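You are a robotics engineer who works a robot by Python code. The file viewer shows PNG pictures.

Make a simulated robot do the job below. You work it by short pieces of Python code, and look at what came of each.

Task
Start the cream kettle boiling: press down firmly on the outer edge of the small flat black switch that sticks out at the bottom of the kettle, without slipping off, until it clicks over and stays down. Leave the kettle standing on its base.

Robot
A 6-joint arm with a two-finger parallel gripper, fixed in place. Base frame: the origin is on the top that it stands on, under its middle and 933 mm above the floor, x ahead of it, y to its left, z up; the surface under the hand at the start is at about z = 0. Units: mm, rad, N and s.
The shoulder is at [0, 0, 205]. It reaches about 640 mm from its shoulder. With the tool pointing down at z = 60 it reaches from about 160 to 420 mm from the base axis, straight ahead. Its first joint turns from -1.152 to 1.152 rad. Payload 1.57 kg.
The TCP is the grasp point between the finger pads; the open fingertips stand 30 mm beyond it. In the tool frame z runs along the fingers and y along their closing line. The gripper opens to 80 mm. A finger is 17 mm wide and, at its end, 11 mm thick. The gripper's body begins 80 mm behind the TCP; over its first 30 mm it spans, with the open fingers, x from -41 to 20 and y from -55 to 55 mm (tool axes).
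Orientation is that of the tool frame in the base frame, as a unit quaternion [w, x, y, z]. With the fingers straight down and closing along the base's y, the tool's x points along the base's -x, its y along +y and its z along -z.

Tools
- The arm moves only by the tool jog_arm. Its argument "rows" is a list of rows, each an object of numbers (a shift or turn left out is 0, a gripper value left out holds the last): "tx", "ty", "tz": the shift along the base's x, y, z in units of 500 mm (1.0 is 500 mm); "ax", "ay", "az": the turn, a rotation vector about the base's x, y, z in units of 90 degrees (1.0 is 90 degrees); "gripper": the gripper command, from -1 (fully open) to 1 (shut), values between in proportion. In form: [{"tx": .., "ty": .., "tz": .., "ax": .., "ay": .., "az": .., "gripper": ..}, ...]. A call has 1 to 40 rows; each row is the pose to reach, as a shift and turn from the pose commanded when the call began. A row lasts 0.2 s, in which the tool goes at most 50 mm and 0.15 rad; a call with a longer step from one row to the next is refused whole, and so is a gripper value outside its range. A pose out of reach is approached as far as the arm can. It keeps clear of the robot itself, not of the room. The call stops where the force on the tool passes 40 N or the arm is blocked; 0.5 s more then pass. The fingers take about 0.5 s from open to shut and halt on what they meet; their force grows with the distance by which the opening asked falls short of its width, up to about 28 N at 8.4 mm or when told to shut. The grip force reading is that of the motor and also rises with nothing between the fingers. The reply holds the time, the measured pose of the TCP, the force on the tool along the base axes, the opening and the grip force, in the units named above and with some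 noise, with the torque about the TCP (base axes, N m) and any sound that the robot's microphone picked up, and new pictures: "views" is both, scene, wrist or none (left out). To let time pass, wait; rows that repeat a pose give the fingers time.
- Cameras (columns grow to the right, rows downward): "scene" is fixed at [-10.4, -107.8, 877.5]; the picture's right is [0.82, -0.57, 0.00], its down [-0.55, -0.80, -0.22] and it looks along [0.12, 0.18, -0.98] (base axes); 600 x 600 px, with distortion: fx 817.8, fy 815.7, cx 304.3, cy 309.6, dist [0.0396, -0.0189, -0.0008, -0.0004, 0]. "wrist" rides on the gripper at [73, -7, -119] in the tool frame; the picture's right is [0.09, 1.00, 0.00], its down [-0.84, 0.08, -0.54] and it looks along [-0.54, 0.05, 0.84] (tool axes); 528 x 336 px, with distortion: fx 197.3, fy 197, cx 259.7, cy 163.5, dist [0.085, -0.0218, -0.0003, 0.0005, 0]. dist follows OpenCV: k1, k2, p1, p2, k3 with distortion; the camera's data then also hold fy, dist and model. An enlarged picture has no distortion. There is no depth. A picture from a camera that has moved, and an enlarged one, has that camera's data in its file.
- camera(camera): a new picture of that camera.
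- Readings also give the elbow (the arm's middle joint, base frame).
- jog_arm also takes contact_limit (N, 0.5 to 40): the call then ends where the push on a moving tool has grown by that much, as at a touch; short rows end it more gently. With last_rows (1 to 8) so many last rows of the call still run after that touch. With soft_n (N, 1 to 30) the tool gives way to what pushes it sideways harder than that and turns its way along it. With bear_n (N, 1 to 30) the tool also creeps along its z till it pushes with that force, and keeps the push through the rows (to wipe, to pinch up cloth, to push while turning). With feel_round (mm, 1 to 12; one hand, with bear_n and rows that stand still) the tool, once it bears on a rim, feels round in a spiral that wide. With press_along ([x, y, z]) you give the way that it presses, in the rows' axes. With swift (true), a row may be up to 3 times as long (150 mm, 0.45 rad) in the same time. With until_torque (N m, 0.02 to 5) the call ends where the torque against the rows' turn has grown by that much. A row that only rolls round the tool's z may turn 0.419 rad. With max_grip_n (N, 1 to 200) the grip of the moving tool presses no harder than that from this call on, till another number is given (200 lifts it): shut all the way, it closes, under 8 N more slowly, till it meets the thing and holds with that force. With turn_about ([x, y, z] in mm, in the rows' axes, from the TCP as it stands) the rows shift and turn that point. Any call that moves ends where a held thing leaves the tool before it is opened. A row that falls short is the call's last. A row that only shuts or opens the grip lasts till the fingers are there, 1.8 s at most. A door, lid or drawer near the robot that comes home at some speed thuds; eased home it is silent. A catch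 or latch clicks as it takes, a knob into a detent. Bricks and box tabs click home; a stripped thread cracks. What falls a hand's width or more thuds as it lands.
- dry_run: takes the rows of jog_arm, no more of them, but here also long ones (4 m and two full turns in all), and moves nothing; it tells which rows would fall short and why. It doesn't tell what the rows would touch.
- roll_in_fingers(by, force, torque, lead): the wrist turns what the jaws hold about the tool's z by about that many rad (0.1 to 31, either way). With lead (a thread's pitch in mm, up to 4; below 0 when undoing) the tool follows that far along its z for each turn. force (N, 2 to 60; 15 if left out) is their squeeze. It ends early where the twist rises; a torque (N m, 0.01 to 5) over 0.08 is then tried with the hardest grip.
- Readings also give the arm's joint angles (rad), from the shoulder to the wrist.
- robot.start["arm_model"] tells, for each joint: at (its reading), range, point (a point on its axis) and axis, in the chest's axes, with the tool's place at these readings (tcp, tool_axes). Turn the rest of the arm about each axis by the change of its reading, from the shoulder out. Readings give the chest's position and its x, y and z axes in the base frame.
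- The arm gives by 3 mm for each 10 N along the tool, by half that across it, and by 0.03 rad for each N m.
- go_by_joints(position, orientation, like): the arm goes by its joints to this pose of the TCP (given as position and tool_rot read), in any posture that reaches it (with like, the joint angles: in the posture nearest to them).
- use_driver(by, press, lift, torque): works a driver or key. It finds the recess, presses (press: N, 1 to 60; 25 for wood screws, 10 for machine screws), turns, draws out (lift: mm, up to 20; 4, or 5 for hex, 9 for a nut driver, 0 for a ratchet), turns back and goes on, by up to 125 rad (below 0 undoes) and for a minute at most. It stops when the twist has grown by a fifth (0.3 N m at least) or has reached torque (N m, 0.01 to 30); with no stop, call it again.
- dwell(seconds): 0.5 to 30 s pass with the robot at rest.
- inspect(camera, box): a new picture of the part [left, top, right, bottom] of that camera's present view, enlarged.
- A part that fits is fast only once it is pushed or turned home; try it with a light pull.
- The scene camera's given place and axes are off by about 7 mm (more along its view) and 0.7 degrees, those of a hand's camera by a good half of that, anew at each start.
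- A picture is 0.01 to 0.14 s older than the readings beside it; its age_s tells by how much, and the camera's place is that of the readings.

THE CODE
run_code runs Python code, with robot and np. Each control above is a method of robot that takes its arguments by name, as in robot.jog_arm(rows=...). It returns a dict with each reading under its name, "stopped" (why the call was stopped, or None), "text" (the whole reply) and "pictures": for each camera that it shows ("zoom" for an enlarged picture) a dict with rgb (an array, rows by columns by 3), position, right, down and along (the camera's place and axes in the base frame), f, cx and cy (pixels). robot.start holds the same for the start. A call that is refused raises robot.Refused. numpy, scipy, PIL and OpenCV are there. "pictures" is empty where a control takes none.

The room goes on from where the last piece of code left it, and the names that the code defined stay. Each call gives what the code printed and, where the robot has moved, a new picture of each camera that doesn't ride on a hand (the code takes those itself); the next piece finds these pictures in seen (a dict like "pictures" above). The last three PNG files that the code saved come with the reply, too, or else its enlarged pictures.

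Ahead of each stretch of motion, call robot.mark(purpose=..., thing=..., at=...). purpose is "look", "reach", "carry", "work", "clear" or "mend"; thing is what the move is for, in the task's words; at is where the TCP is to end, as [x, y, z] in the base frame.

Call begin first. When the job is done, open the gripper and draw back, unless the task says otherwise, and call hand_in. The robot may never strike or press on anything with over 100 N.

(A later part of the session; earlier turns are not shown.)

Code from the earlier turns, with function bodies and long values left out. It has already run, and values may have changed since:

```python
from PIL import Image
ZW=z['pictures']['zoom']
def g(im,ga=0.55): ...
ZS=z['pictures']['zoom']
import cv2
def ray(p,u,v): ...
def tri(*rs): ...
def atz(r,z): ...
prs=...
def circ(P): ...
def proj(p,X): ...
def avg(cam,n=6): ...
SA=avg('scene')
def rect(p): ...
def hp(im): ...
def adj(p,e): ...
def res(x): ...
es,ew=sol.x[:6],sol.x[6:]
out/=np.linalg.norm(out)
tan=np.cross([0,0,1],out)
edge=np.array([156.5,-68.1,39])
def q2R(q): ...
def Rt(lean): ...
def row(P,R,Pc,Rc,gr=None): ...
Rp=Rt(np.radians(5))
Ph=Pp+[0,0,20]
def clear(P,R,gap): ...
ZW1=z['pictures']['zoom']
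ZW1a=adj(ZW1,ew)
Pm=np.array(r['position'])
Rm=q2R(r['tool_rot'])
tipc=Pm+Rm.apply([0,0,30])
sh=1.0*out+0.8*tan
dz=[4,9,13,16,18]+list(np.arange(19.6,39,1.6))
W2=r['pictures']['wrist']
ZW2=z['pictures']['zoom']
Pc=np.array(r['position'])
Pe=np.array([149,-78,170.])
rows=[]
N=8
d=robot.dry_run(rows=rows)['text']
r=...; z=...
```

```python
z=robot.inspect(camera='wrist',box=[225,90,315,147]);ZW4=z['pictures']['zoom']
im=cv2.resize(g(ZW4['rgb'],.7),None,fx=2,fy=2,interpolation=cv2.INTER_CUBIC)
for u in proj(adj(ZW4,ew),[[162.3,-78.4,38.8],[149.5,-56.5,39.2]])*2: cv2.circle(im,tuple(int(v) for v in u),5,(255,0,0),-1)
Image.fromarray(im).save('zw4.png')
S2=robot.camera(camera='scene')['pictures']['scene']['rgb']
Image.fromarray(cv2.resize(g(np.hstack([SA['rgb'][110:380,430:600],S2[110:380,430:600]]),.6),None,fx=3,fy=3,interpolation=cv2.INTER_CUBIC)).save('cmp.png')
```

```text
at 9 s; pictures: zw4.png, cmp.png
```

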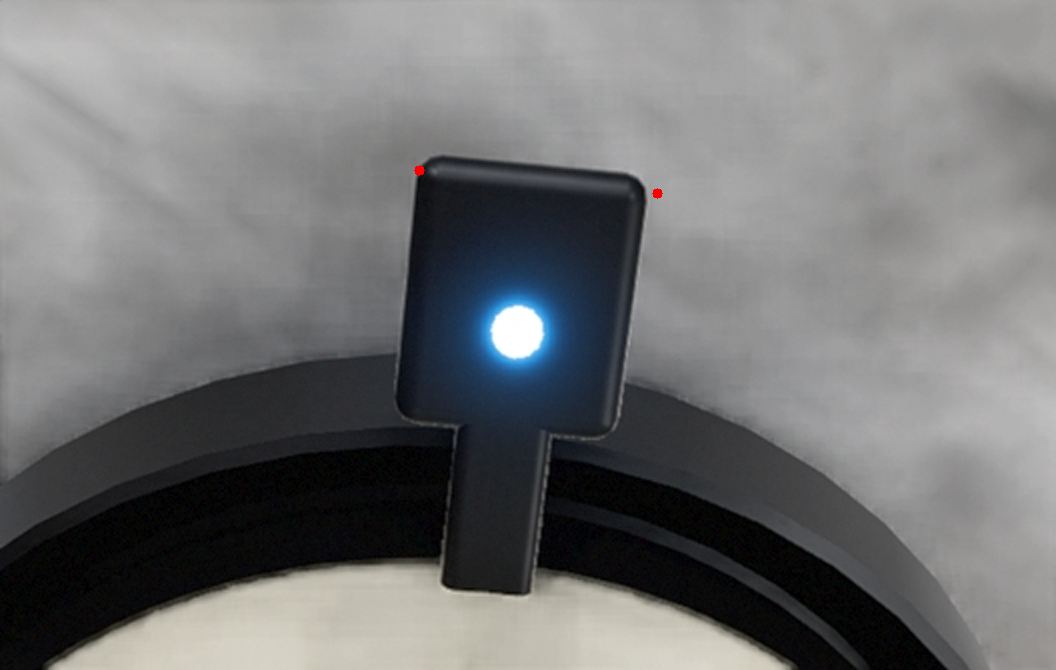

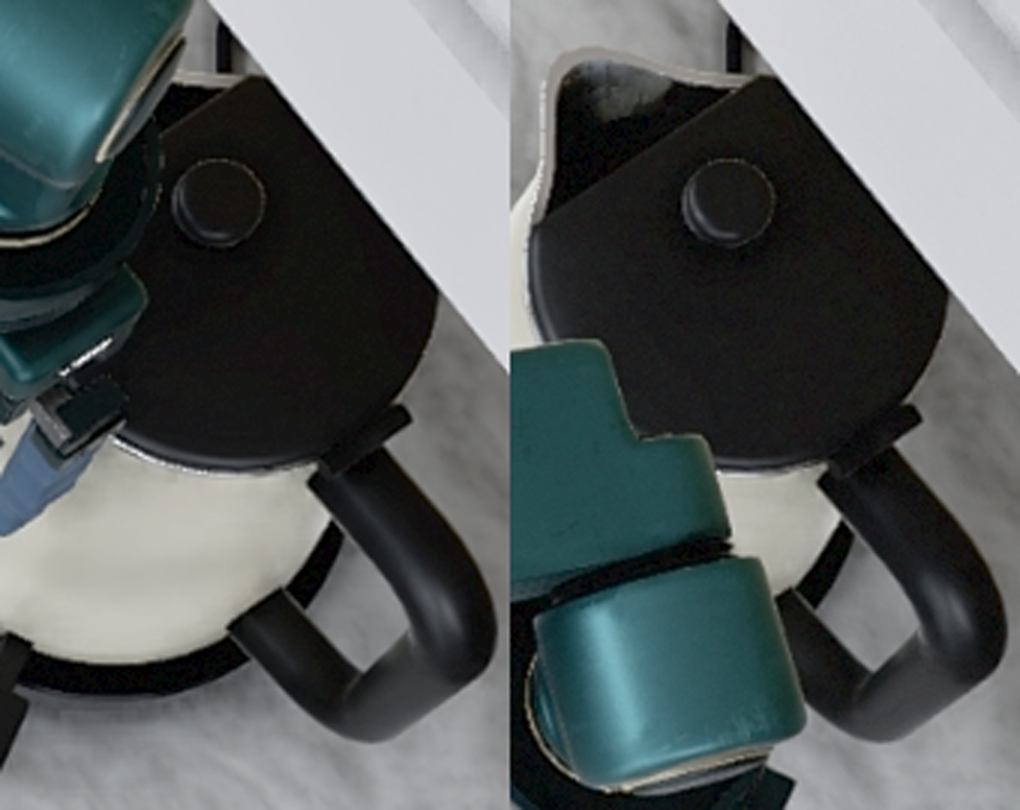

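Request:
hand_in()

```text
Handed in.
```

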